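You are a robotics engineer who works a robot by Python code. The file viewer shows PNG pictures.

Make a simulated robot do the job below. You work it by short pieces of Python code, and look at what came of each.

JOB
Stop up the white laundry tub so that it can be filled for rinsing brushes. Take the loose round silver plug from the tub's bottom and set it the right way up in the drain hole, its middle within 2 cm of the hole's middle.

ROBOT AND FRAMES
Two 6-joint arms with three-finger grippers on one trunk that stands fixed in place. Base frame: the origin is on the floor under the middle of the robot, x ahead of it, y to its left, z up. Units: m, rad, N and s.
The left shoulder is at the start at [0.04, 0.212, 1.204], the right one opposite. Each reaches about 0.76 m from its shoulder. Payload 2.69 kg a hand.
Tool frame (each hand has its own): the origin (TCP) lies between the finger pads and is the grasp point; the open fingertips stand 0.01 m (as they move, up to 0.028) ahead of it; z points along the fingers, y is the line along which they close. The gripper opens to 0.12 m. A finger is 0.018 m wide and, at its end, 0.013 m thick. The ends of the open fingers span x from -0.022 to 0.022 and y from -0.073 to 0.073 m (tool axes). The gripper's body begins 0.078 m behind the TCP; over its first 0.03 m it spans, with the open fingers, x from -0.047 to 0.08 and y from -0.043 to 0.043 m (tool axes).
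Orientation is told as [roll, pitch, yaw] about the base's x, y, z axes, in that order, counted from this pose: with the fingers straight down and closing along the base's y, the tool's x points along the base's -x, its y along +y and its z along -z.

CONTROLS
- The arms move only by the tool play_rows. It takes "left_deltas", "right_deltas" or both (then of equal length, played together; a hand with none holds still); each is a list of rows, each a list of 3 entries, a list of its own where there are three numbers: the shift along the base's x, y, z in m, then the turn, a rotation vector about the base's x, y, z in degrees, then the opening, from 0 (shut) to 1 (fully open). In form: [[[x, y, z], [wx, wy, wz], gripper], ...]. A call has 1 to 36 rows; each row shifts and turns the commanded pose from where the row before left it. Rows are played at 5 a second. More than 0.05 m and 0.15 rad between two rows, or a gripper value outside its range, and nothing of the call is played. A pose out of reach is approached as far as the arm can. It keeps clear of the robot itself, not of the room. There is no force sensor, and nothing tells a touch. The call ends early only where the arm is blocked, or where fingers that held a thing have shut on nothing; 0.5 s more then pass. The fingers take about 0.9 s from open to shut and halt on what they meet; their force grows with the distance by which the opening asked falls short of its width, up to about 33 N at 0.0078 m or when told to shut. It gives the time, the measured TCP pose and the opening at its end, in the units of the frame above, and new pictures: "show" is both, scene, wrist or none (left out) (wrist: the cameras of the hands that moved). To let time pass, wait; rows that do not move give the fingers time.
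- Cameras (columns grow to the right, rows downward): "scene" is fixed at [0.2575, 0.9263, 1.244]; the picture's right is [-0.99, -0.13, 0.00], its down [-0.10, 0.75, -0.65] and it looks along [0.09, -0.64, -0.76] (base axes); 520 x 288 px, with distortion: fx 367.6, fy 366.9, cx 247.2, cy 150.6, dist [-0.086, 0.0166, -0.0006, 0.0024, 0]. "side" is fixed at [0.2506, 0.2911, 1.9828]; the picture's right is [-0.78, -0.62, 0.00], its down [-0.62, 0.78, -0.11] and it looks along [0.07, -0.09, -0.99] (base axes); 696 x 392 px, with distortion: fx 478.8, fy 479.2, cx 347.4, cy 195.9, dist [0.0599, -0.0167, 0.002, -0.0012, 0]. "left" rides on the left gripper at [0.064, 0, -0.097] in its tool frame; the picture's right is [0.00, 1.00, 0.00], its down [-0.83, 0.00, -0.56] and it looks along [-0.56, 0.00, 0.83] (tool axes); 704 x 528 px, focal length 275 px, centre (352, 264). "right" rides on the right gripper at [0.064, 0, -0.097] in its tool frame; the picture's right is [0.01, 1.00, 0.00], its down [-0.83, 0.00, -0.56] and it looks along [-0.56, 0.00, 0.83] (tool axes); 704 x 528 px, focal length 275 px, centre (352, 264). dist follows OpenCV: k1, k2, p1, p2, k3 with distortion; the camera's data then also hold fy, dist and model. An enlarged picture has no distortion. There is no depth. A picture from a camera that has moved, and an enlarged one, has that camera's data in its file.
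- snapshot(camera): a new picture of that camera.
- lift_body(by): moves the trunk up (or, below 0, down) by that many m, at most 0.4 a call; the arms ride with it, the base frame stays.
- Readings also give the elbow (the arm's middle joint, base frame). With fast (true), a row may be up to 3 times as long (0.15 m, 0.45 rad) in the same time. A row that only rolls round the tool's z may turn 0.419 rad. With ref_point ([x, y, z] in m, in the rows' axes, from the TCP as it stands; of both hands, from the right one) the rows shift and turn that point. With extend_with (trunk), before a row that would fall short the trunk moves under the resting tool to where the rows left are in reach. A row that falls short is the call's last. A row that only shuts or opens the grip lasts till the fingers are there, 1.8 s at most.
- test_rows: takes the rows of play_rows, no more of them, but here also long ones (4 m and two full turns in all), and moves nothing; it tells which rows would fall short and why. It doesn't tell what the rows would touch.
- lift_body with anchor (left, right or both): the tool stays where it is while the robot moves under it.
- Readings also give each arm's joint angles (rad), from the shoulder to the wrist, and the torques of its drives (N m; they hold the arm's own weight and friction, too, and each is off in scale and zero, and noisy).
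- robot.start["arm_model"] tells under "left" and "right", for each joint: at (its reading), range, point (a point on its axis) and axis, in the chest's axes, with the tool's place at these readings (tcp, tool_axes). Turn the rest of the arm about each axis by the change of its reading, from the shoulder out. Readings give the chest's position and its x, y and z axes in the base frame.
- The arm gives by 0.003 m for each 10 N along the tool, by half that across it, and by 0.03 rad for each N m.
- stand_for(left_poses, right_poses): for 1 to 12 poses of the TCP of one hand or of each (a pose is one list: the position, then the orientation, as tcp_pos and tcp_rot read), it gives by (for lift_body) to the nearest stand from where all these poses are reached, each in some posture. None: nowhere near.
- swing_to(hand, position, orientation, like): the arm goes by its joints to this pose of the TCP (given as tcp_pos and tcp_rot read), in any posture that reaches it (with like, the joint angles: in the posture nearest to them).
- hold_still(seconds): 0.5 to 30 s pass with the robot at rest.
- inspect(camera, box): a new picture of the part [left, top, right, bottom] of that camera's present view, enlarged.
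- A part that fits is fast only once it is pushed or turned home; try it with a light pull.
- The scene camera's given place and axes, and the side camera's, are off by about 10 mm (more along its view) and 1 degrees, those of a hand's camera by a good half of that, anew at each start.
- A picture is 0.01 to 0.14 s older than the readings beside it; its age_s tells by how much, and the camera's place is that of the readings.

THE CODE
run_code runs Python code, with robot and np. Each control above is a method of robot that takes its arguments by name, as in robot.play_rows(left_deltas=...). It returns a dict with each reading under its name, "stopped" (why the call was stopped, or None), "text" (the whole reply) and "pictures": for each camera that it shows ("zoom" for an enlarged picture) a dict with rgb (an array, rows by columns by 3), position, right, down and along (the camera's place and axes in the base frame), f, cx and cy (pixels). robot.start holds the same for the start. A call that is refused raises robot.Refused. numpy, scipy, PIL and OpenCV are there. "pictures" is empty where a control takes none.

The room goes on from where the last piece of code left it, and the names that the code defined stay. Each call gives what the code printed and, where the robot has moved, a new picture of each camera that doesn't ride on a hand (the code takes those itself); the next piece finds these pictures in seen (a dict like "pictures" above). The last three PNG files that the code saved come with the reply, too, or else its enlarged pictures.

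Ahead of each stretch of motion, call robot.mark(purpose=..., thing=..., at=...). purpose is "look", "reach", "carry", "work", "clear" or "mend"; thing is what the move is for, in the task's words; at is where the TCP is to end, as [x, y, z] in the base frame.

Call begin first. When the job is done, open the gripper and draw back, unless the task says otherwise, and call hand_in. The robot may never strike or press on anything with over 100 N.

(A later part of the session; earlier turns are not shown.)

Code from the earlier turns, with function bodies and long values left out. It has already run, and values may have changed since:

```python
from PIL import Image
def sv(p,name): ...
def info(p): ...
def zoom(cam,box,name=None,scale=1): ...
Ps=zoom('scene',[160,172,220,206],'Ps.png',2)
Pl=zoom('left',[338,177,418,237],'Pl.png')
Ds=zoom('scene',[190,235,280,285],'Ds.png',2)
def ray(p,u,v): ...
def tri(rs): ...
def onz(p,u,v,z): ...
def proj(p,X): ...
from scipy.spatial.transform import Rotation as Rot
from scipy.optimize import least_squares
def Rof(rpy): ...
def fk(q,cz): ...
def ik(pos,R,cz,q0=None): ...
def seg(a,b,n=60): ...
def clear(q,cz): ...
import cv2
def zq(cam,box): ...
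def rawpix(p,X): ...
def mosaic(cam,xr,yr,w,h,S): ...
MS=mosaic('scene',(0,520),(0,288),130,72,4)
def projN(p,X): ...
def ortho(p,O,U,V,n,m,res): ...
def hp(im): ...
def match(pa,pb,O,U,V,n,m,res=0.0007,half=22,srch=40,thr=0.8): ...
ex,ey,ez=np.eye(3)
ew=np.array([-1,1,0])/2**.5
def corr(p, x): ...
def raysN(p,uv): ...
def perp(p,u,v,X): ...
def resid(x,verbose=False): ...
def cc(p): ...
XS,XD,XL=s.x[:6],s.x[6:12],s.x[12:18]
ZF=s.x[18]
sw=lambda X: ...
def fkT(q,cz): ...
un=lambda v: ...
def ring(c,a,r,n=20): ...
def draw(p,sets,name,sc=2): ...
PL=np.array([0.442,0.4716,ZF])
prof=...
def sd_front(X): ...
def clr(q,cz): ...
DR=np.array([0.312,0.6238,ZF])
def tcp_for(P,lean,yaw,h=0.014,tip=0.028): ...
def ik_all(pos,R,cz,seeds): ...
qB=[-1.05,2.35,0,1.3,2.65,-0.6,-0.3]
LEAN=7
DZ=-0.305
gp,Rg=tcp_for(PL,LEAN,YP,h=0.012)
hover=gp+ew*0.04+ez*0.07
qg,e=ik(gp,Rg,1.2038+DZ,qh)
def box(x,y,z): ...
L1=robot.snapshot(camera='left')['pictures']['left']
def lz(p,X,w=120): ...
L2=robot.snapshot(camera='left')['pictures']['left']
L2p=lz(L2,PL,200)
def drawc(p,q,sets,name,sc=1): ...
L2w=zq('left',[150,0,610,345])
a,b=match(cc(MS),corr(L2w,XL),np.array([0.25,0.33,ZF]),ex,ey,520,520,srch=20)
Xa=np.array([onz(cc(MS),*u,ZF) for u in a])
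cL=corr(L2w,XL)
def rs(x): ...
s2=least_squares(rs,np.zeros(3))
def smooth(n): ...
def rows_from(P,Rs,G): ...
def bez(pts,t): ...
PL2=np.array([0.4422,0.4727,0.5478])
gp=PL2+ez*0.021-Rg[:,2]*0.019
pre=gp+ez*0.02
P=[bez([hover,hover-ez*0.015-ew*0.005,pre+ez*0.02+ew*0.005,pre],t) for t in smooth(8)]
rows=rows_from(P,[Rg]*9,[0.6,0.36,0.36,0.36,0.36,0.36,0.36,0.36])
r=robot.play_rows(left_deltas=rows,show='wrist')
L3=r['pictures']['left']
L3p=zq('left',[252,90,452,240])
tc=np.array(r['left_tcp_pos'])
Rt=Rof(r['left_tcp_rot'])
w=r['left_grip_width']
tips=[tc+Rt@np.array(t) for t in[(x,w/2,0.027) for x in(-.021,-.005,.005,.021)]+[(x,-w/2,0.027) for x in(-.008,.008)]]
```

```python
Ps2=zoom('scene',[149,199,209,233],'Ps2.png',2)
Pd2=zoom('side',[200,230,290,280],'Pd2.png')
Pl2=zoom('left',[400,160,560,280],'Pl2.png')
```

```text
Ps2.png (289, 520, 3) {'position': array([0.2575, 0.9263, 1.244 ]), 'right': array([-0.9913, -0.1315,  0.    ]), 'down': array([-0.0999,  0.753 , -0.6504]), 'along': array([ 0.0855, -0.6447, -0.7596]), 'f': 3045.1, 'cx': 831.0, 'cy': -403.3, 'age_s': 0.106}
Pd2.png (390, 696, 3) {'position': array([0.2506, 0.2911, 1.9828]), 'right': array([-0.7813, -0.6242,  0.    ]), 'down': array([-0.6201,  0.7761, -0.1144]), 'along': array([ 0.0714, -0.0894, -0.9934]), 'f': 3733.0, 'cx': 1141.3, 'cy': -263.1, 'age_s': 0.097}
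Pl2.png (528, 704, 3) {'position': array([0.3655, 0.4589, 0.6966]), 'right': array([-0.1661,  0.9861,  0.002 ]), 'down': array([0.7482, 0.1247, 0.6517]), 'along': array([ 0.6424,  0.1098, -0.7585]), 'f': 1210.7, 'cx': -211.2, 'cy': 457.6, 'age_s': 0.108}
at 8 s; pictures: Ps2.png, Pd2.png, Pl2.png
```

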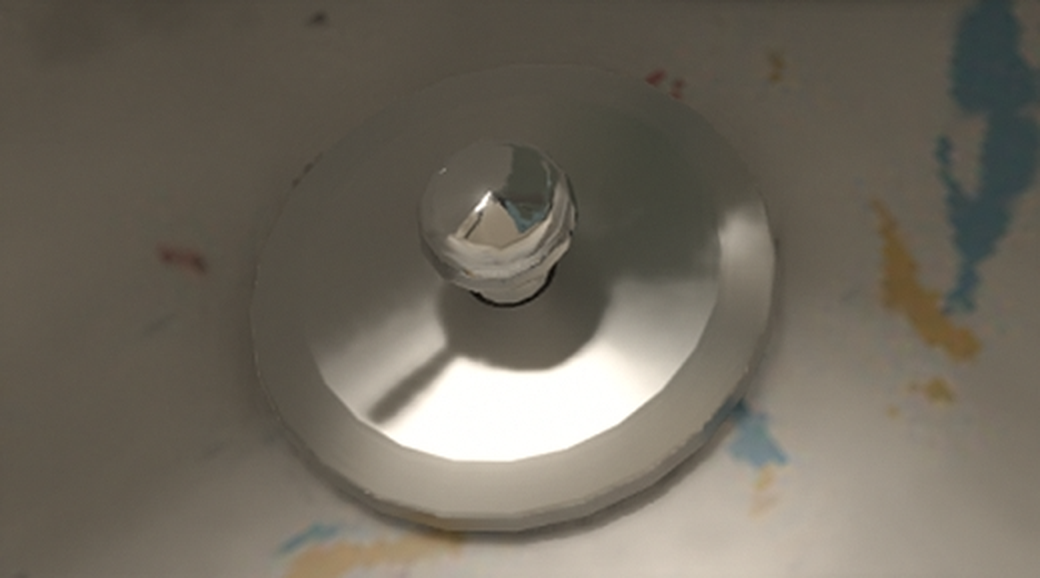

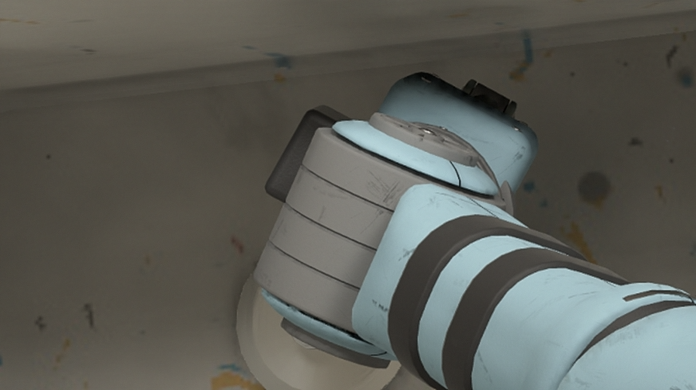

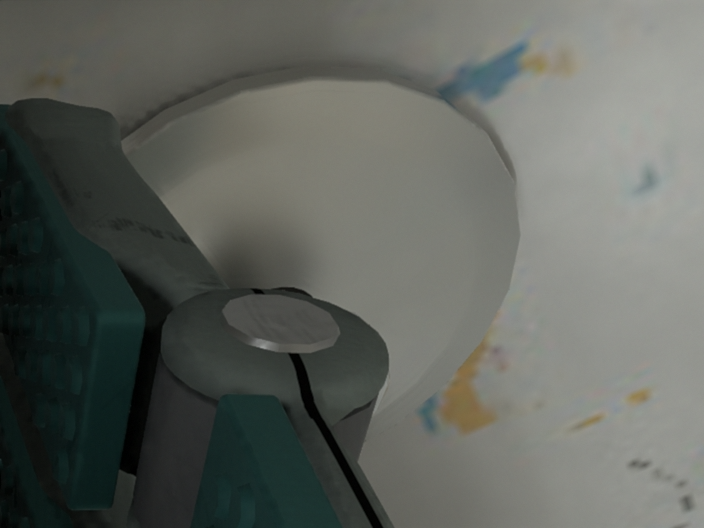

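```python
old=onz(cc(Ps),501/2,213/2,ZF+0.0215);new=onz(cc(Ps2),498/2,215/2,ZF+0.0215)
old2=onz(cc(Ps),513/2,294/2,ZF+0.004);new2=onz(cc(Ps2),514/2,292/2,ZF+0.004)
print(old,new,old2,new2)
PL3=PL2+((new-old)+(new2-old2))/2;print(PL3)
drawc(Pl2,corr(Pl2,XL),[(ring(PL3+ez*h,ez,r_,36),c) for r_,h,c in prof],'o1.png')
for yaw in (10,20,30):
    R=Rof([0,-np.radians(LEAN),np.radians(yaw)]);g=PL3+ez*0.021-R[:,2]*0.019
    q,e=ik(g,R,0.8987,qg);print(yaw,q.round(2),e,clr(q,0.8987))
# fingertip reach at this opening
cL=corr(L3p,XL)
for (u,v),x in(((510,332),0.022),((500,458),0.004),((185,429),0.009)):
    o,d=ray(cL,u,v);o=Rt.T@(o-tc);d=Rt.T@d;print((o+d*(x-o[0])/d[0]).round(4))
```

```text
[0.44169676 0.47138319 0.56996146] [0.44928849 0.54429439 0.56996146] [0.44177973 0.47239175 0.55246146] [0.44934746 0.54520093 0.55246146]
[0.44977973 0.54556019 0.5478    ]
10 [-1.15  2.32  0.    1.08  2.78 -0.66 -0.35] 0.018455582491132553 0.03697075756563274
20 [-1.15  2.33  0.    1.08  2.75 -0.65 -0.14] 0.01760076157053809 0.037516067644319945
30 [-1.15  2.34  0.    1.09  2.72 -0.65  0.07] 0.017308015087059484 0.03810044517751209
[0.022  0.0209 0.0263]
[0.004  0.0212 0.0274]
[ 0.009  -0.0219  0.0268]
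at 8 s; pictures: o1.png
```

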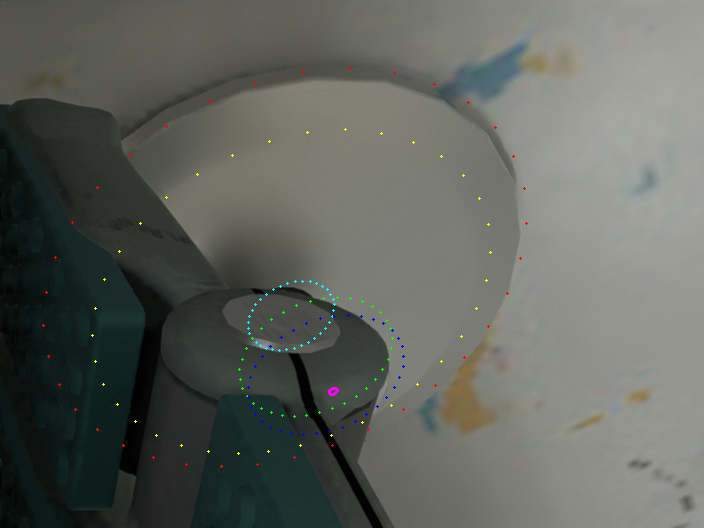

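```python
PL3=np.array([0.4497,0.5449,0.5478])
DR2=np.array([0.312,0.6243,0.5478+0.003])
def gpose(P,lean,yaw,back=0.020):
    R=Rof([0,-np.radians(lean),np.radians(yaw)]);return P+ez*0.021-R[:,2]*back,R
for cz in (0.8987,0.885):
  for lean in (10,12,13,14,15):
    for name,Pp,yaws in (('plug',PL3,(10,25,40)),('drain',DR2,(70,80,90,100))):
      out=[]
      for yaw in yaws:
        pos,R=gpose(Pp,lean,yaw)
        pos=pos+np.array([0.001,0.0014,0])
        q,e=ik(pos,R,cz,qB);q2,e2=ik(pos+ez*0.03,R,cz,q)
        out.append('y%d q1 %.2f q2 %.2f/%.2f q6 %.2f c %.3f/%.3f%s'%(yaw,q[0],q[1],q2[1],q[5],clr(q,cz),clr(q2,cz),'!' if max(e,e2)>3e-4 else ''))
      print(cz,lean,name,' | '.join(out))
```

```text
0.8987 10 plug y10 q1 -1.15 q2 2.31/2.33 q6 -0.62 c 0.036/0.038! | y25 q1 -1.15 q2 2.33/2.35 q6 -0.61 c 0.037/0.041! | y40 q1 -1.15 q2 2.35/2.37 q6 -0.60 c 0.039/0.042!
0.8987 10 drain y70 q1 -0.78 q2 1.88/1.80 q6 -0.81 c 0.032/0.031 | y80 q1 -0.83 q2 1.92/1.86 q6 -0.81 c 0.034/0.038 | y90 q1 -0.89 q2 1.97/1.91 q6 -0.81 c 0.036/0.042 | y100 q1 -0.94 q2 2.01/1.96 q6 -0.82 c 0.036/0.044
0.8987 12 plug y10 q1 -1.15 q2 2.30/2.31 q6 -0.59 c 0.036/0.042! | y25 q1 -1.15 q2 2.32/2.33 q6 -0.57 c 0.037/0.045! | y40 q1 -1.15 q2 2.35/2.36 q6 -0.57 c 0.039/0.047!
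0.8987 12 drain y70 q1 -0.73 q2 1.84/1.74 q6 -0.82 c 0.030/0.021 | y80 q1 -0.80 q2 1.90/1.83 q6 -0.81 c 0.034/0.036 | y90 q1 -0.86 q2 1.96/1.90 q6 -0.80 c 0.037/0.042 | y100 q1 -0.93 q2 2.01/1.96 q6 -0.81 c 0.037/0.045
0.8987 13 plug y10 q1 -1.15 q2 2.29/2.29 q6 -0.58 c 0.035/0.043! | y25 q1 -1.15 q2 2.32/2.31 q6 -0.55 c 0.037/0.047! | y40 q1 -1.15 q2 2.35/2.35 q6 -0.55 c 0.039/0.048!
0.8987 13 drain y70 q1 -0.70 q2 1.82/1.71 q6 -0.83 c 0.028/0.015 | y80 q1 -0.78 q2 1.89/1.82 q6 -0.81 c 0.034/0.034 | y90 q1 -0.85 q2 1.95/1.90 q6 -0.80 c 0.037/0.042 | y100 q1 -0.92 q2 2.01/1.96 q6 -0.81 c 0.038/0.045
0.8987 14 plug y10 q1 -1.15 q2 2.29/2.28 q6 -0.56 c 0.035/0.045! | y25 q1 -1.15 q2 2.32/2.30 q6 -0.53 c 0.037/0.048! | y40 q1 -1.15 q2 2.35/2.34 q6 -0.53 c 0.039/0.050!
0.8987 14 drain y70 q1 -0.67 q2 1.80/1.66 q6 -0.84 c 0.025/0.004 | y80 q1 -0.77 q2 1.88/1.80 q6 -0.81 c 0.034/0.031 | y90 q1 -0.84 q2 1.95/1.89 q6 -0.80 c 0.037/0.042 | y100 q1 -0.92 q2 2.01/1.96 q6 -0.81 c 0.038/0.046
0.8987 15 plug y10 q1 -1.15 q2 2.28/2.27 q6 -0.54 c 0.035/0.046! | y25 q1 -1.15 q2 2.32/2.29 q6 -0.51 c 0.037/0.050 | y40 q1 -1.15 q2 2.35/2.33 q6 -0.51 c 0.039/0.051!
0.8987 15 drain y70 q1 -0.64 q2 1.78/1.57 q6 -0.86 c 0.022/-0.013! | y80 q1 -0.75 q2 1.87/1.78 q6 -0.81 c 0.033/0.029 | y90 q1 -0.84 q2 1.95/1.89 q6 -0.80 c 0.038/0.042 | y100 q1 -0.91 q2 2.01/1.96 q6 -0.80 c 0.039/0.046
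0.885 10 plug y10 q1 -1.15 q2 2.32/2.32 q6 -0.69 c 0.023/0.031! | y25 q1 -1.15 q2 2.34/2.34 q6 -0.67 c 0.025/0.034! | y40 q1 -1.15 q2 2.37/2.36 q6 -0.67 c 0.026/0.035!
0.885 10 drain y70 q1 -0.68 q2 1.84/1.77 q6 -0.89 c 0.020/0.016 | y80 q1 -0.75 q2 1.89/1.84 q6 -0.88 c 0.023/0.026 | y90 q1 -0.81 q2 1.94/1.89 q6 -0.87 c 0.025/0.031 | y100 q1 -0.86 q2 1.98/1.94 q6 -0.88 c 0.026/0.034
0.885 12 plug y10 q1 -1.15 q2 2.31/2.30 q6 -0.66 c 0.023/0.034! | y25 q1 -1.15 q2 2.34/2.32 q6 -0.64 c 0.024/0.038 | y40 q1 -1.15 q2 2.37/2.35 q6 -0.63 c 0.026/0.039
0.885 12 drain y70 q1 -0.62 q2 1.80/1.70 q6 -0.91 c 0.015/0.001 | y80 q1 -0.70 q2 1.87/1.80 q6 -0.88 c 0.022/0.021 | y90 q1 -0.78 q2 1.93/1.88 q6 -0.87 c 0.026/0.030 | y100 q1 -0.85 q2 1.98/1.94 q6 -0.87 c 0.028/0.034
0.885 13 plug y10 q1 -1.15 q2 2.31/2.29 q6 -0.65 c 0.023/0.036 | y25 q1 -1.13 q2 2.33/2.31 q6 -0.60 c 0.026/0.039 | y40 q1 -1.14 q2 2.36/2.34 q6 -0.60 c 0.028/0.041
0.885 13 drain y70 q1 -0.58 q2 1.77/1.63 q6 -0.93 c 0.010/-0.010 | y80 q1 -0.69 q2 1.86/1.78 q6 -0.89 c 0.022/0.018 | y90 q1 -0.77 q2 1.93/1.87 q6 -0.87 c 0.026/0.030 | y100 q1 -0.84 q2 1.99/1.94 q6 -0.87 c 0.028/0.035
0.885 14 plug y10 q1 -1.13 q2 2.29/2.27 q6 -0.62 c 0.024/0.037 | y25 q1 -1.12 q2 2.32/2.30 q6 -0.57 c 0.028/0.041 | y40 q1 -1.12 q2 2.35/2.33 q6 -0.57 c 0.029/0.042
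0.885 14 drain y70 q1 -0.55 q2 1.74/1.57 q6 -0.95 c 0.005/-0.022! | y80 q1 -0.67 q2 1.84/1.77 q6 -0.89 c 0.021/0.015 | y90 q1 -0.76 q2 1.92/1.87 q6 -0.87 c 0.026/0.030 | y100 q1 -0.84 q2 1.99/1.94 q6 -0.86 c 0.029/0.035
0.885 15 plug y10 q1 -1.12 q2 2.28/2.26 q6 -0.58 c 0.025/0.038 | y25 q1 -1.10 q2 2.30/2.28 q6 -0.54 c 0.029/0.042 | y40 q1 -1.11 q2 2.34/2.33 q6 -0.54 c 0.031/0.044
0.885 15 drain y70 q1 -0.51 q2 1.71/1.57 q6 -0.98 c -0.000/-0.022! | y80 q1 -0.65 q2 1.83/1.75 q6 -0.90 c 0.020/0.011 | y90 q1 -0.75 q2 1.92/1.86 q6 -0.87 c 0.026/0.029 | y100 q1 -0.84 q2 1.99/1.95 q6 -0.86 c 0.029/0.036
at 8 s; pictures: none, as the robot has not moved
```

```python
from scipy.spatial.transform import Slerp
def eul(l,y): return Rof([0,-np.radians(l),np.radians(y)])
def chk(P,Rs,q,cz):
    out=[]
    for p,R in zip(P,Rs):
        q,e=ik(p+np.array([0.001,0.0014,0]),R,cz,q)
        low=min((p+R@np.array([x,0,0.028]))[2] for x in(-.022,.022))
        out.append('%s q %s e %.4f c %.3f lowtip %.4f'%(p.round(3),q.round(2).tolist(),e,clr(q,cz),low))
    print('\n'.join(out));return q
for lean in (14,15,16,17,18):
    g,R=gpose(PL3,lean,27)
    ts=smooth(10)
    P=[bez([pre,pre+ez*0.012+ey*0.02,g+ez*0.05,g],t) for t in ts]
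    Rs=[eul(7+(lean-7)*u,10+17*u) for u in np.clip(ts/0.75,0,1)]
    q,e=ik(g+np.array([0.001,0.0014,0]),R,0.8989,qB)
    print(lean,q.round(3),e,clr(q,0.8989),robot.test_rows(left_deltas=rows_from(P,Rs,[0.36]*10))['text'])
    for yd in (90,100):
        d,Rd=gpose(DR2,lean,yd);q,e=ik(d+np.array([0.001,0.0014,0]),Rd,0.8989,qB);print('   drain',yd,q.round(2),clr(q,0.8989))
```

```text
14 [-1.152  2.323  0.     1.136  2.696 -0.529  0.026] 0.0022078101784908993 0.037201815641894065 every row is in reach
   drain 90 [-0.85  1.95  0.    1.31  1.86 -0.8   1.47] 0.03743415497374334
   drain 100 [-0.92  2.01  0.    1.26  1.97 -0.8   1.59] 0.0383224109316609
15 [-1.152  2.321  0.     1.145  2.688 -0.509  0.032] 0.00014955111312133626 0.037046803560631725 every row is in reach
   drain 90 [-0.84  1.95  0.    1.33  1.81 -0.8   1.51] 0.03770322865034618
   drain 100 [-0.92  2.01  0.    1.28  1.93 -0.8   1.63] 0.03883900998055746
16 [-1.138  2.312  0.     1.173  2.649 -0.477  0.062] 1.5744310082572052e-09 0.03831591671094755 every row is in reach
   drain 90 [-0.83  1.95  0.    1.35  1.77 -0.8   1.55] 0.03794447350578452
   drain 100 [-0.91  2.02  0.    1.29  1.89 -0.8   1.67] 0.03929435939910267
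17 [-1.125  2.302  0.     1.202  2.604 -0.445  0.098] 3.6210883540454626e-10 0.03954780625707911 every row is in reach
   drain 90 [-0.83  1.95  0.    1.37  1.72 -0.8   1.6 ] 0.038165299485461095
   drain 100 [-0.91  2.02  0.    1.31  1.85 -0.8   1.71] 0.03971487382671295
18 [-1.112  2.292  0.     1.23   2.554 -0.415  0.138] 8.49051428257334e-15 0.04063092180734658 every row is in reach
   drain 90 [-0.82  1.95  0.    1.39  1.68 -0.8   1.64] 0.03837230895157411
   drain 100 [-0.91  2.02  0.    1.33  1.82 -0.8   1.75] 0.04010275284117257
at 8 s; pictures: scene, side
```

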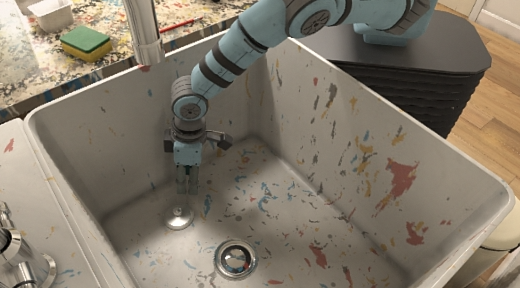

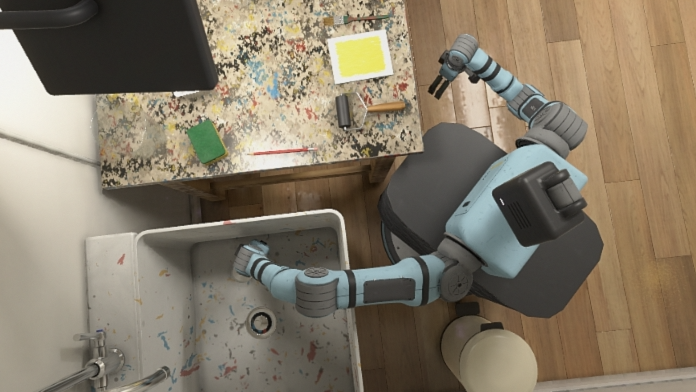

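```python
LEAN=16;YP=27
g,Rg2=gpose(PL3,LEAN,YP,back=0.0203)
pre2=g+ez*0.007
def path(t): return bez([pre,pre+ez*0.012+ey*0.035,g+ez*0.045,g+ez*0.04,pre2],t),eul(7+(LEAN-7)*min(t/0.7,1),10+17*min(t/0.7,1))
FT=np.r_[box((-.022,.022),(.0215,.035),(0.02,.028)),box((-.009,.009),(-.035,-.0215),(0.02,.028))]
dm=[]
for t in np.linspace(0,1,60):
    p,R=path(t);X=FT@R.T+p-PL3
    dm.append(np.hypot(np.maximum(np.hypot(X[:,0],X[:,1])-0.01,0),np.maximum(X[:,2]-0.025,0)).min())
print('min finger-knob gap',min(dm))
ts=np.array([0,0.04,0.13,0.25,0.39,0.54,0.69,0.82,0.92,0.98,1.0])
P,Rs=zip(*[path(t) for t in ts])
chk(P,Rs,np.array(r['left_joint angles']),0.8989)
assert min(dm)>0.007
robot.mark(purpose='mend',thing='round silver plug',at=g.round(4).tolist())
r=robot.play_rows(left_deltas=rows_from(P,Rs,[0.36]*10),show='wrist');print(r['text'],pre2)
cmdP,cmdR=pre2.copy(),Rg2.copy()
print(clr(r['left_joint angles'],r['chest position'][2]))
L4p=zq('left',[242,110,462,275])
drawc(L4p,corr(L4p,XL),[(ring(PL3+ez*h,ez,r_,24),c) for r_,h,c in prof],'o1.png')
S4=zoom('scene',[134,182,224,232],'S4.png',2)
```

```text
min finger-knob gap 0.011513477069464128
[0.44  0.472 0.608] q [-1.05, 2.41, 0.0, 1.29, 2.65, -0.63, -0.11] e 0.0000 c 0.057 lowtip 0.5772
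[0.44  0.478 0.61 ] q [-1.04, 2.4, 0.0, 1.29, 2.65, -0.63, -0.1] e 0.0000 c 0.057 lowtip 0.5790
[0.44  0.49  0.614] q [-1.03, 2.37, 0.0, 1.27, 2.63, -0.63, -0.08] e 0.0000 c 0.057 lowtip 0.5829
[0.441 0.505 0.619] q [-1.02, 2.34, 0.0, 1.24, 2.61, -0.63, -0.05] e 0.0000 c 0.056 lowtip 0.5876
[0.442 0.52  0.623] q [-1.01, 2.32, 0.0, 1.22, 2.58, -0.62, -0.0] e 0.0000 c 0.056 lowtip 0.5914
[0.443 0.532 0.625] q [-1.0, 2.3, 0.0, 1.22, 2.55, -0.6, 0.07] e 0.0000 c 0.055 lowtip 0.5921
[0.444 0.539 0.621] q [-1.0, 2.29, 0.0, 1.24, 2.49, -0.55, 0.17] e 0.0000 c 0.054 lowtip 0.5884
[0.445 0.542 0.614] q [-1.04, 2.29, 0.0, 1.22, 2.53, -0.53, 0.15] e 0.0000 c 0.050 lowtip 0.5809
[0.445 0.542 0.605] q [-1.07, 2.3, 0.0, 1.2, 2.57, -0.51, 0.12] e 0.0000 c 0.046 lowtip 0.5718
[0.445 0.542 0.598] q [-1.1, 2.3, 0.0, 1.19, 2.6, -0.5, 0.1] e 0.0000 c 0.043 lowtip 0.5649
[0.445 0.542 0.595] q [-1.11, 2.3, 0.0, 1.19, 2.61, -0.49, 0.09] e 0.0000 c 0.042 lowtip 0.5623
t: 10.7
left_tcp_pos: [0.4445, 0.543, 0.595]
left_tcp_rot: [-0.001, -0.274, 0.471]
left_grip_width: 0.0429
left_joint angles: [-1.103, 2.302, 0.0, 1.19, 2.606, -0.497, 0.091]
left_joint torques: [12.32, 4.84, 0.47, -3.74, -0.12, 0.47, 0.07]
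left_elbow: [0.2246, 0.4313, 0.9627]
right_tcp_pos: [0.3369, -0.3202, 0.493]
right_tcp_rot: [-0.001, 0.0, -0.001]
right_grip_width: 0.1199
right_joint angles: [0.155, 0.442, 0.0, 1.855, 0.478, -1.981, 0.131]
right_joint torques: [10.15, 6.15, -0.94, 4.18, 0.04, -0.04, -0.01]
right_elbow: [0.1083, -0.3357, 0.6425]
left joints allow a turn about the tool's z of: [3.142, -2.793]
trunk travel left (down, up): [-0.026, 0.471]
chest position: [-0.0006, -0.0004, 0.8989]
chest axes: [[1.0, 0.0, -0.0002], [0.0, 1.0, -0.0002], [0.0002, 0.0002, 1.0]] [0.44471443 0.54235972 0.59531361]
0.042387264714728354
S4.png (289, 520, 3) {'position': array([0.2575, 0.9263, 1.244 ]), 'right': array([-0.9913, -0.1315,  0.    ]), 'down': array([-0.0999,  0.753 , -0.6504]), 'along': array([ 0.0855, -0.6447, -0.7596]), 'f': 2070.9, 'cx': 649.0, 'cy': -177.4, 'age_s': 0.123}
at 11 s; pictures: scene, side, o1.png, S4.png
```

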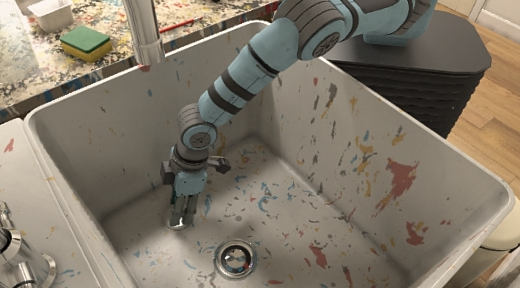

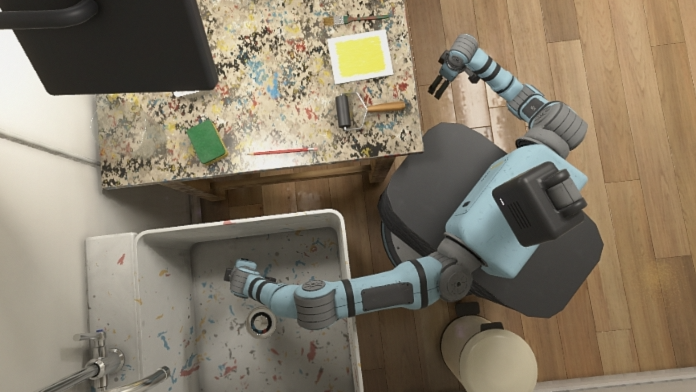

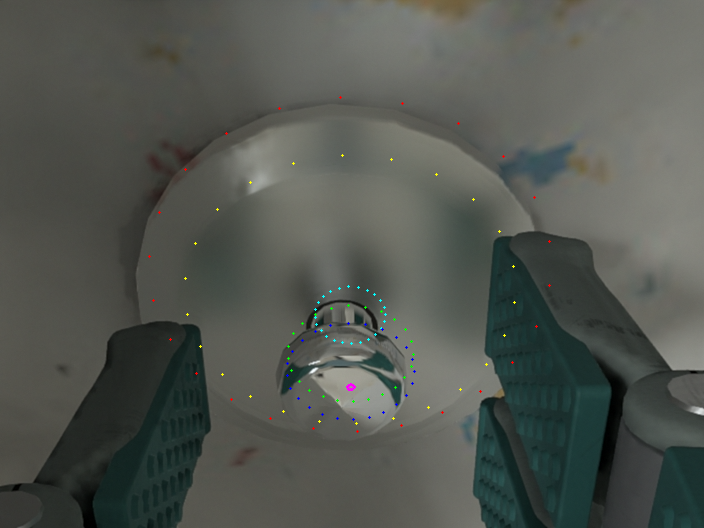

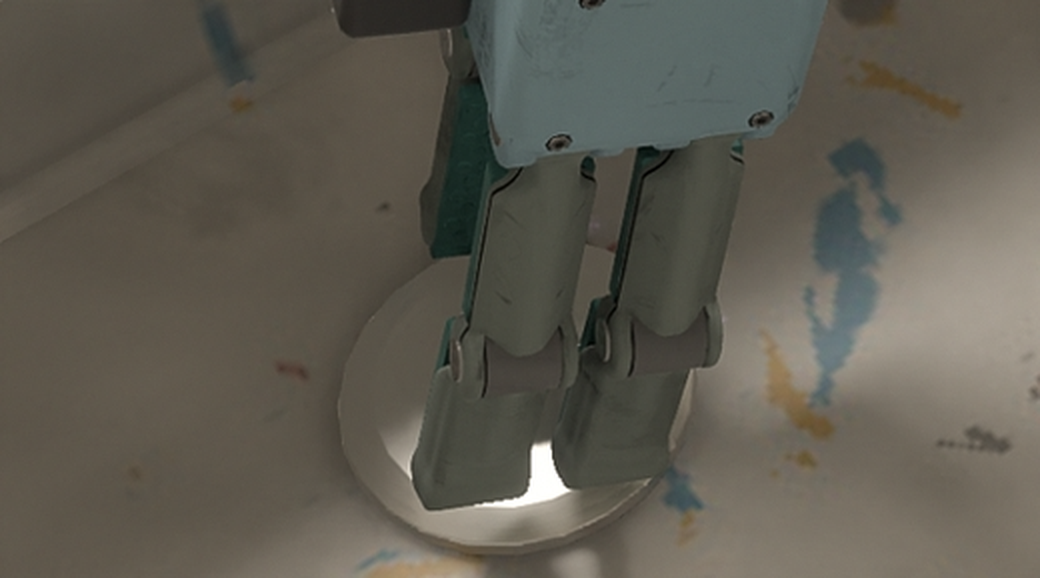

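```python
L4w=zq('left',[100,0,620,390])
a,b=match(cc(MS),corr(L4w,XL),np.array([0.28,0.36,ZF]),ex,ey,520,520,srch=20)
Xa=np.array([onz(cc(MS),*u,ZF) for u in a]);cL=corr(L4w,XL)
s2=least_squares(rs,np.zeros(3));print(len(a),'floor shift',s2.x.round(4),s2.fun.std())
zf=ZF+s2.x[2]
c4=corr(L4p,XL)
tc=np.array(r['left_tcp_pos']);Rt=Rof(r['left_tcp_rot'])
print('plug by scene + shift',new+s2.x,new2+s2.x)
for n,(u,v,h) in dict(stemfront=(342,300,0.008),kl=(277,387,0.021),kr=(407,387,0.021),rimfront=(340,104,0.0),rimtopfront=(340,115,0.0035),rimback=(335,447,0.0035),rimleft=(137,280,0.0035)).items():
    X=onz(c4,u,v,zf+h);print(n,X.round(4),(Rt.T@(X-tc)).round(4))
```

```text
Traceback (most recent call last):
  File "code28", line 5, in <module>
    s2=least_squares(rs,np.zeros(3));print(len(a),'floor shift',s2.x.round(4),s2.fun.std())
  File "code21", line 6, in rs
    def rs(x): return (projN(cL,Xa+x)-b).ravel()
                                ~~^~
ValueError: operands could not be broadcast together with shapes (0,) (3,)
at 11 s; pictures: 101_zoom.png
```

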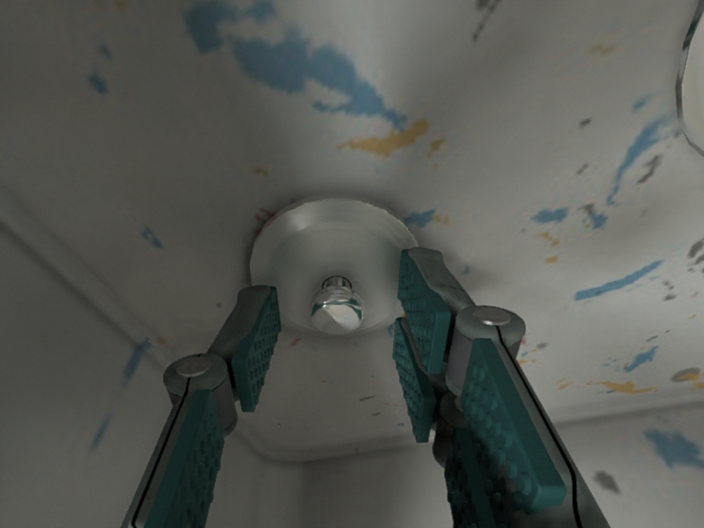

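```python
L4=robot.snapshot(camera='left')['pictures']['left']
for pic in (L4w,L4):
    a,b=match(cc(MS),corr(pic,XL),np.array([0.28,0.36,ZF]),ex,ey,560,560,srch=14,half=16,thr=0.65)
    if len(a):
        Xa=np.array([onz(cc(MS),*u,ZF) for u in a]);cL=corr(pic,XL)
        s2=least_squares(rs,np.zeros(3));print(len(a),'floor shift',s2.x.round(4),s2.fun.std())
zf=ZF+s2.x[2]
c4=corr(L4p,XL)
tc=np.array(r['left_tcp_pos']);Rt=Rof(r['left_tcp_rot'])
print('plug by scene + shift',new+s2.x,new2+s2.x)
for n,(u,v,h) in dict(stemfront=(342,300,0.008),kl=(277,387,0.021),kr=(407,387,0.021),rimfront=(340,104,0.0),rimtopfront=(340,115,0.0035),rimback=(335,447,0.0035),rimleft=(137,280,0.0035)).items():
    X=onz(c4,u,v,zf+h);print(n,X.round(4),(Rt.T@(X-tc)).round(4))
```

```text
14 floor shift [0.0021 0.0005 0.    ] 0.8054887486942449
17 floor shift [0.002  0.0001 0.0001] 0.2790873659745001
plug by scene + shift [0.45129896 0.54443989 0.57008026] [0.45135793 0.54534643 0.55258026]
stemfront [0.447  0.5421 0.5566] [ 0.0087 -0.0019  0.0375]
kl [0.4575 0.536  0.5696] [-0.0012 -0.0121  0.0268]
kr [0.4485 0.5542 0.5696] [-0.0015  0.0082  0.0268]
rimfront [0.422  0.5294 0.5486] [ 0.0378 -0.0018  0.0376]
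rimtopfront [0.4218 0.5294 0.5521] [ 0.037  -0.0018  0.0342]
rimback [0.4827 0.5582 0.5521] [-0.0278 -0.0037  0.0524]
rimleft [0.4613 0.512  0.5521] [ 0.0107 -0.0352  0.0416]
at 11 s; pictures: none, as the robot has not moved
```

```python
d=Rt@np.array([-0.001,-0.0017,0.0064]);print(d)
robot.mark(purpose='reach',thing='round silver plug',at=(cmdP+d).round(4).tolist())
Z3=[0,0,0]
r=robot.play_rows(left_deltas=[[(d*0.6).tolist(),Z3,0.36],[(d*0.4).tolist(),Z3,0.28],[Z3,Z3,0.0]],show='wrist');print(r['text'])
cmdP=cmdP+d
print(clr(r['left_joint angles'],r['chest position'][2]))
L5p=zq('left',[242,110,462,275]);sv(L5p,'L5p.png')
S5=zoom('scene',[134,182,224,232],'S5.png',2)
```

```text
[ 0.00317497 -0.00029813 -0.00588903]
t: 11.9
left_tcp_pos: [0.4479, 0.5432, 0.591]
left_tcp_rot: [-0.001, -0.274, 0.471]
left_grip_width: 0.0204
left_joint angles: [-1.138, 2.318, 0.0, 1.157, 2.67, -0.499, 0.047]
left_joint torques: [12.7, 3.87, 0.17, -3.79, 0.0, 0.49, 0.04]
left_elbow: [0.2307, 0.4278, 0.959]
right_tcp_pos: [0.3368, -0.3202, 0.493]
right_tcp_rot: [-0.001, 0.0, -0.001]
right_grip_width: 0.1199
right_joint angles: [0.155, 0.442, 0.0, 1.855, 0.478, -1.981, 0.131]
right_joint torques: [10.06, 6.3, -0.9, 4.28, 0.07, -0.05, 0.01]
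right_elbow: [0.1083, -0.3357, 0.6425]
left joints allow a turn about the tool's z of: [2.967, -2.967]
trunk travel left (down, up): [-0.026, 0.471]
chest position: [-0.0007, -0.0004, 0.8989]
chest axes: [[1.0, 0.0, -0.0001], [0.0, 1.0, -0.0001], [0.0001, 0.0001, 1.0]]
0.038774418866332774
S5.png (289, 520, 3) {'position': array([0.2575, 0.9263, 1.244 ]), 'right': array([-0.9913, -0.1315,  0.    ]), 'down': array([-0.0999,  0.753 , -0.6504]), 'along': array([ 0.0855, -0.6447, -0.7596]), 'f': 2070.9, 'cx': 649.0, 'cy': -177.4, 'age_s': 0.124}
at 12 s; pictures: scene, side, L5p.png, S5.png
```

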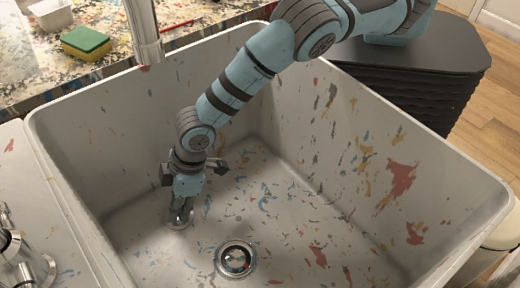

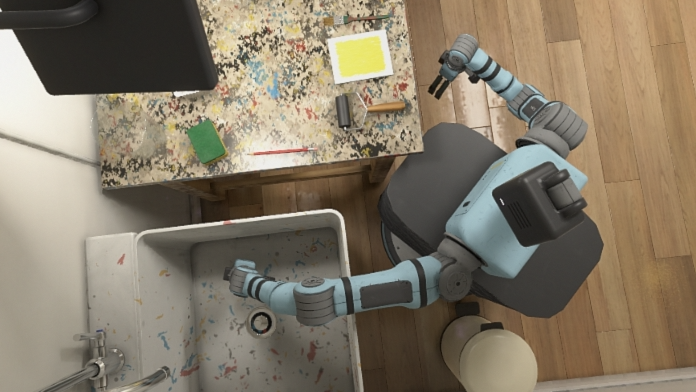

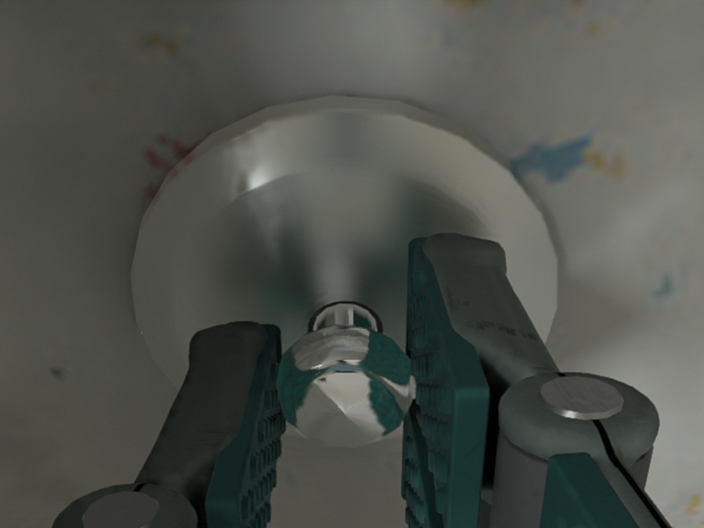

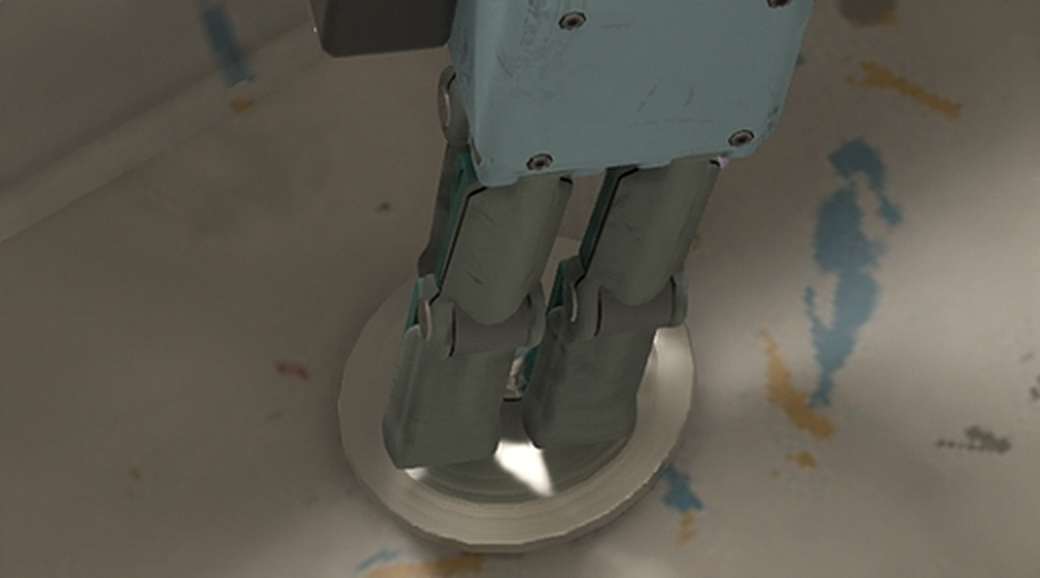

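```python
tc=np.array(r['left_tcp_pos']);Rt=Rof(r['left_tcp_rot'])
plug_t=Rt.T@(np.array([0.4524,0.5447,0.5486])-tc);up_t=Rt.T@ez;print(plug_t)
DRc=np.array([0.3127,0.6242,0.5485])
YD=88;Rd=eul(LEAN,YD)
place=DRc+ez*0.003-Rd@plug_t
above=place+ez*0.014
ts=smooth(15)
P=[bez([cmdP,cmdP+ez*0.05,above+ez*0.03,above],t) for t in ts]
uu=np.clip((np.linspace(0,1,16)-0.1)/0.83,0,1);uu=uu*uu*(3-2*uu)
Rs=[eul(LEAN,YP+(YD-YP)*u) for u in uu]
qe=chk(P,Rs,np.array(r['left_joint angles']),0.8989)
rows=rows_from(P,Rs,[0]*15)
print(max(np.linalg.norm(x[1]) for x in rows))
print(robot.test_rows(left_deltas=rows+[[[0,0,-0.016],Z3,0]])['text'])
```

```text
[ 0.00695707 -0.00066324  0.04208823]
[0.448 0.542 0.589] q [-1.14, 2.32, 0.0, 1.16, 2.67, -0.49, 0.05] e 0.0000 c 0.038 lowtip 0.5564
[0.448 0.542 0.591] q [-1.14, 2.32, 0.0, 1.16, 2.66, -0.49, 0.06] e 0.0000 c 0.039 lowtip 0.5583
[0.447 0.543 0.596] q [-1.11, 2.31, 0.0, 1.17, 2.63, -0.5, 0.08] e 0.0000 c 0.041 lowtip 0.5634
[0.444 0.544 0.603] q [-1.08, 2.3, 0.0, 1.2, 2.55, -0.51, 0.17] e 0.0000 c 0.045 lowtip 0.5704
[0.437 0.548 0.611] q [-1.03, 2.28, 0.0, 1.23, 2.44, -0.53, 0.32] e 0.0000 c 0.050 lowtip 0.5781
[0.425 0.555 0.618] q [-0.97, 2.24, 0.0, 1.28, 2.3, -0.56, 0.5] e 0.0000 c 0.054 lowtip 0.5853
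[0.409 0.564 0.624] q [-0.9, 2.18, 0.0, 1.33, 2.14, -0.6, 0.7] e 0.0000 c 0.056 lowtip 0.5911
[0.39  0.575 0.628] q [-0.83, 2.11, 0.0, 1.37, 1.99, -0.66, 0.89] e 0.0000 c 0.057 lowtip 0.5947
[0.37  0.586 0.629] q [-0.75, 2.04, 0.0, 1.4, 1.86, -0.74, 1.06] e 0.0000 c 0.055 lowtip 0.5960
[0.351 0.597 0.628] q [-0.69, 1.96, 0.0, 1.42, 1.75, -0.82, 1.19] e 0.0000 c 0.051 lowtip 0.5950
[0.335 0.606 0.625] q [-0.64, 1.91, 0.0, 1.42, 1.68, -0.88, 1.31] e 0.0000 c 0.046 lowtip 0.5921
[0.323 0.613 0.621] q [-0.63, 1.87, 0.0, 1.41, 1.65, -0.92, 1.4] e 0.0000 c 0.042 lowtip 0.5879
[0.316 0.617 0.616] q [-0.65, 1.87, 0.0, 1.4, 1.65, -0.93, 1.46] e 0.0000 c 0.040 lowtip 0.5833
[0.313 0.619 0.612] q [-0.68, 1.88, 0.0, 1.39, 1.67, -0.91, 1.51] e 0.0000 c 0.040 lowtip 0.5791
[0.312 0.619 0.609] q [-0.7, 1.89, 0.0, 1.38, 1.68, -0.9, 1.52] e 0.0000 c 0.040 lowtip 0.5760
[0.312 0.619 0.608] q [-0.71, 1.89, 0.0, 1.38, 1.69, -0.89, 1.52] e 0.0000 c 0.039 lowtip 0.5749
7.323991211697647
every row is in reach
at 12 s; pictures: scene, side
```

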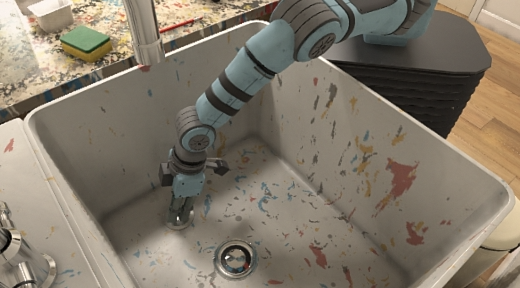

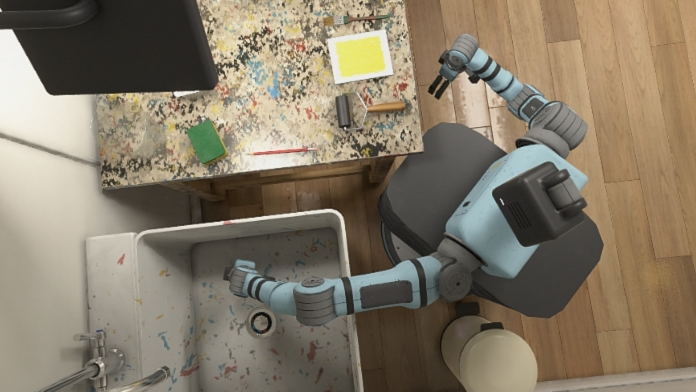

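```python
robot.mark(purpose='carry',thing='round silver plug',at=place.round(4).tolist())
r=robot.play_rows(left_deltas=rows,show='wrist');print(r['text'],above)
cmdP,cmdR=above.copy(),Rd.copy()
print(clr(r['left_joint angles'],r['chest position'][2]))
L6p=zq('left',[242,110,462,275]);sv(L6p,'L6p.png')
L6=robot.snapshot(camera='left')['pictures']['left'];sv(L6,'L6.png')
S6=zoom('scene',[180,224,290,285],'S6.png',2)
```

```text
t: 15.2
left_tcp_pos: [0.3105, 0.6176, 0.6084]
left_tcp_rot: [-0.002, -0.281, 1.535]
left_grip_width: 0.0204
left_joint angles: [-0.667, 1.862, 0.0, 1.4, 1.639, -0.923, 1.538]
left_joint torques: [7.44, 10.71, 0.59, -1.92, -0.37, 0.03, 0.02]
left_elbow: [0.1137, 0.4928, 0.946]
right_tcp_pos: [0.3368, -0.3201, 0.493]
right_tcp_rot: [-0.001, 0.0, -0.001]
right_grip_width: 0.1199
right_joint angles: [0.155, 0.442, 0.0, 1.855, 0.478, -1.981, 0.131]
right_joint torques: [10.14, 6.23, -0.79, 4.33, 0.11, -0.08, 0.0]
right_elbow: [0.1083, -0.3357, 0.6425]
left joints allow a turn about the tool's z of: [4.538, -1.396]
trunk travel left (down, up): [-0.026, 0.471]
chest position: [-0.0007, -0.0003, 0.8989]
chest axes: [[1.0, 0.0, -0.0002], [0.0, 1.0, -0.0002], [0.0002, 0.0002, 1.0]] [0.31186569 0.61931262 0.60787543]
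0.03750709240508497
S6.png (289, 520, 3) {'position': array([0.2575, 0.9263, 1.244 ]), 'right': array([-0.9913, -0.1315,  0.    ]), 'down': array([-0.0999,  0.753 , -0.6504]), 'along': array([ 0.0855, -0.6447, -0.7596]), 'f': 1687.4, 'cx': 317.8, 'cy': -339.2, 'age_s': 0.126}
at 15 s; pictures: scene, side, L6p.png, L6.png, S6.png
```

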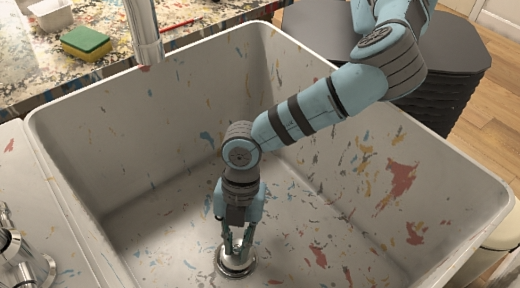

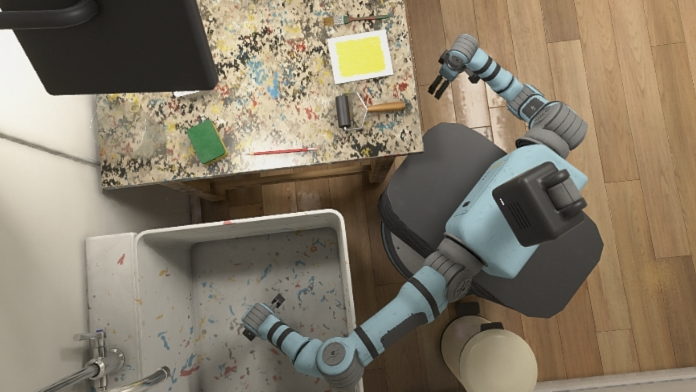

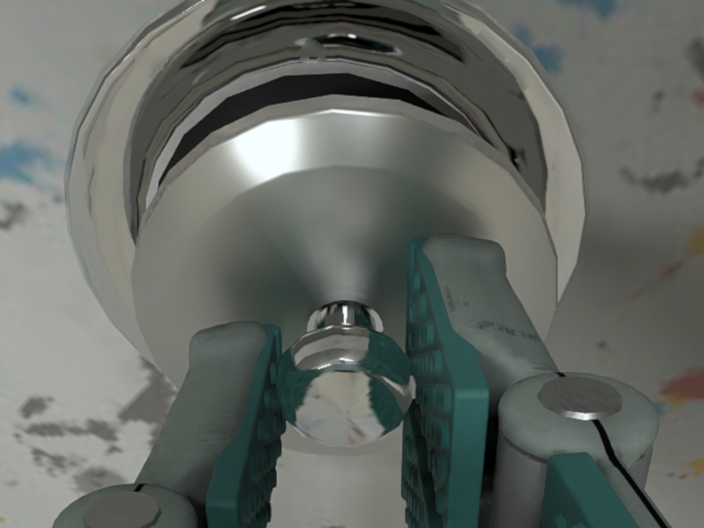

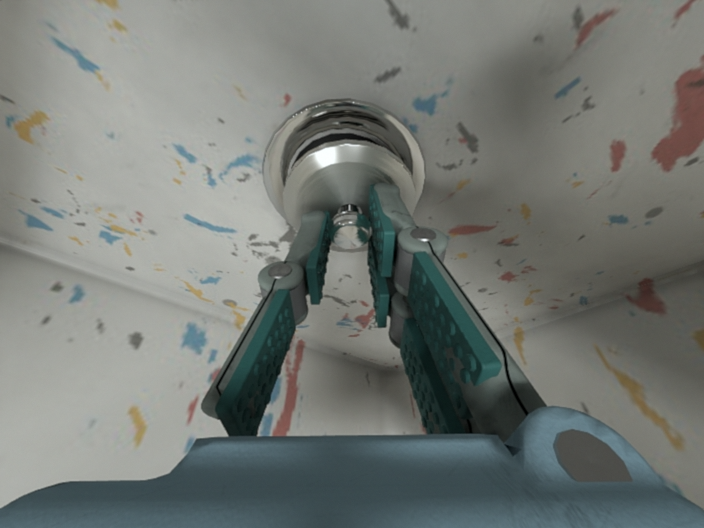

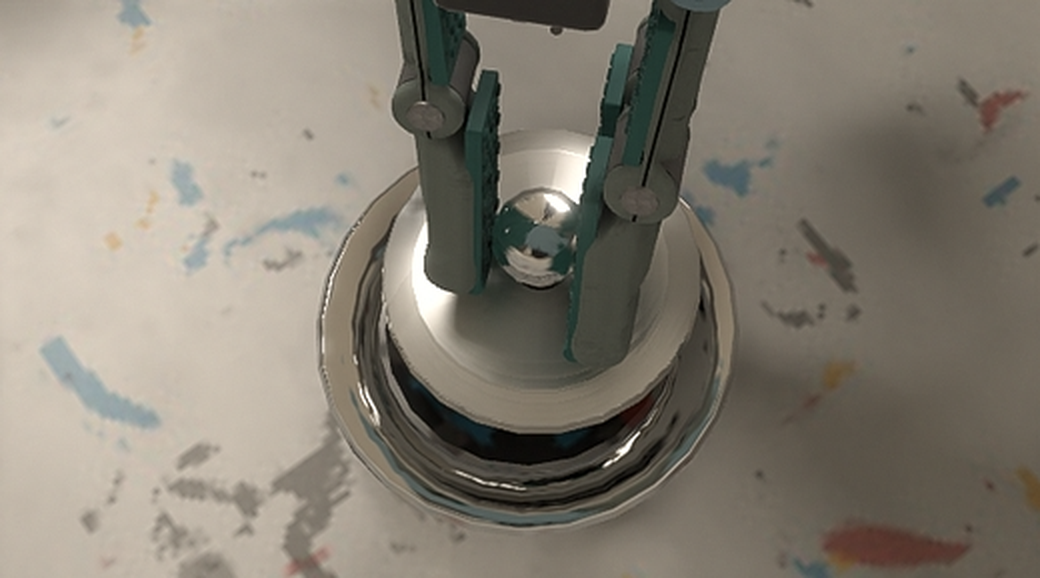

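```python
def circ(p,uvs,z):
    X=np.array([onz(p,u,v,z)[:2] for u,v in uvs]);A=np.c_[2*X,np.ones(len(X))]
    s_=np.linalg.lstsq(A,(X**2).sum(1),rcond=None)[0];return s_[:2].round(4),round(float(np.sqrt(s_[2]+s_[:2]@s_[:2])),4)
a,b=match(cc(MS),corr(L6,XL),np.array([0.12,0.45,ZF]),ex,ey,560,560,srch=14,half=16,thr=0.7)
Xa=np.array([onz(cc(MS),*u,ZF) for u in a]);cL=corr(L6,XL)
s2=least_squares(rs,np.zeros(3));print(len(a),'floor shift',s2.x.round(4),s2.fun.std())
tc=np.array(r['left_tcp_pos']);Rt=Rof(r['left_tcp_rot']);pb=tc+Rt@plug_t;print('plug bottom',pb)
print('drain, first scene pic',circ(cc(Ds),np.array([(356,275),(702,278),(530,112),(530,441),(405,160),(655,390)])/2,ZF+0.001))
print('drain outer scene',circ(cc(S6),np.array([(316,335),(741,335),(530,531),(380,470),(675,472),(385,190)])/2,ZF+0.001))
print('plug scene',circ(cc(S6),np.array([(383,275),(701,280),(540,428),(545,128),(430,383),(655,385)])/2,pb[2]+0.003))
print('drain hand',circ(corr(L6,XL),[(263,173),(425,175),(340,98),(285,120),(400,122)],ZF+s2.x[2]+0.001))
print('plug hand',circ(corr(L6p,XL),[(131,275),(558,275),(340,108),(200,150),(490,150),(345,455)],pb[2]+0.0035))
```

```text
35 floor shift [ 0.0016  0.0012 -0.0007] 0.38465910735070974
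plug bottom [0.31142542 0.62255722 0.56603457]
drain, first scene pic (array([0.3123, 0.6236]), 0.0309)
drain outer scene (array([0.312 , 0.6228]), 0.0456)
plug scene (array([0.3093, 0.6203]), 0.0339)
drain hand (array([0.314 , 0.6237]), 0.0449)
plug hand (array([0.3107, 0.6228]), 0.0342)
at 15 s; pictures: none, as the robot has not moved
```

```python
d=np.array([0.0026,0.0016,-0.0165])
robot.mark(purpose='carry',thing='round silver plug',at=(cmdP+d).round(4).tolist())
rows=[[[d[0]*a,d[1]*a,d[2]*b],Z3,0] for a,b in((0.5,0.25),(0.4,0.35),(0.1,0.22),(0,0.12),(0,0.06))]
r=robot.play_rows(left_deltas=rows,show='wrist');cmdP=cmdP+d;print(r['text'],cmdP)
tc=np.array(r['left_tcp_pos']);Rt=Rof(r['left_tcp_rot']);pb=tc+Rt@plug_t;print('plug bottom',pb)
L7p=zq('left',[242,110,462,275]);sv(L7p,'L7p.png')
S7=zoom('scene',[180,224,290,285],'S7.png',2)
```

```text
t: 16.7
left_tcp_pos: [0.3132, 0.6202, 0.5913]
left_tcp_rot: [-0.002, -0.281, 1.535]
left_grip_width: 0.0204
left_joint angles: [-0.812, 1.932, 0.0, 1.354, 1.747, -0.803, 1.518]
left_joint torques: [7.57, 9.9, 0.48, -2.73, -0.3, 0.03, 0.01]
left_elbow: [0.1347, 0.4854, 0.9498]
right_tcp_pos: [0.3368, -0.3202, 0.493]
right_tcp_rot: [-0.001, 0.0, -0.001]
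right_grip_width: 0.1199
right_joint angles: [0.155, 0.442, 0.0, 1.855, 0.478, -1.981, 0.131]
right_joint torques: [10.46, 6.31, -0.84, 4.34, 0.07, -0.04, 0.01]
right_elbow: [0.1083, -0.3357, 0.6425]
left joints allow a turn about the tool's z of: [4.538, -1.396]
trunk travel left (down, up): [-0.026, 0.471]
chest position: [-0.0007, -0.0004, 0.8989]
chest axes: [[1.0, 0.0, -0.0001], [0.0, 1.0, -0.0002], [0.0001, 0.0002, 1.0]] [0.31446569 0.62091262 0.59137543]
plug bottom [0.31412542 0.62515722 0.54893457]
S7.png (289, 520, 3) {'position': array([0.2575, 0.9263, 1.244 ]), 'right': array([-0.9913, -0.1315,  0.    ]), 'down': array([-0.0999,  0.753 , -0.6504]), 'along': array([ 0.0855, -0.6447, -0.7596]), 'f': 1687.4, 'cx': 317.8, 'cy': -339.2, 'age_s': 0.11}
at 17 s; pictures: scene, side, L7p.png, S7.png
```

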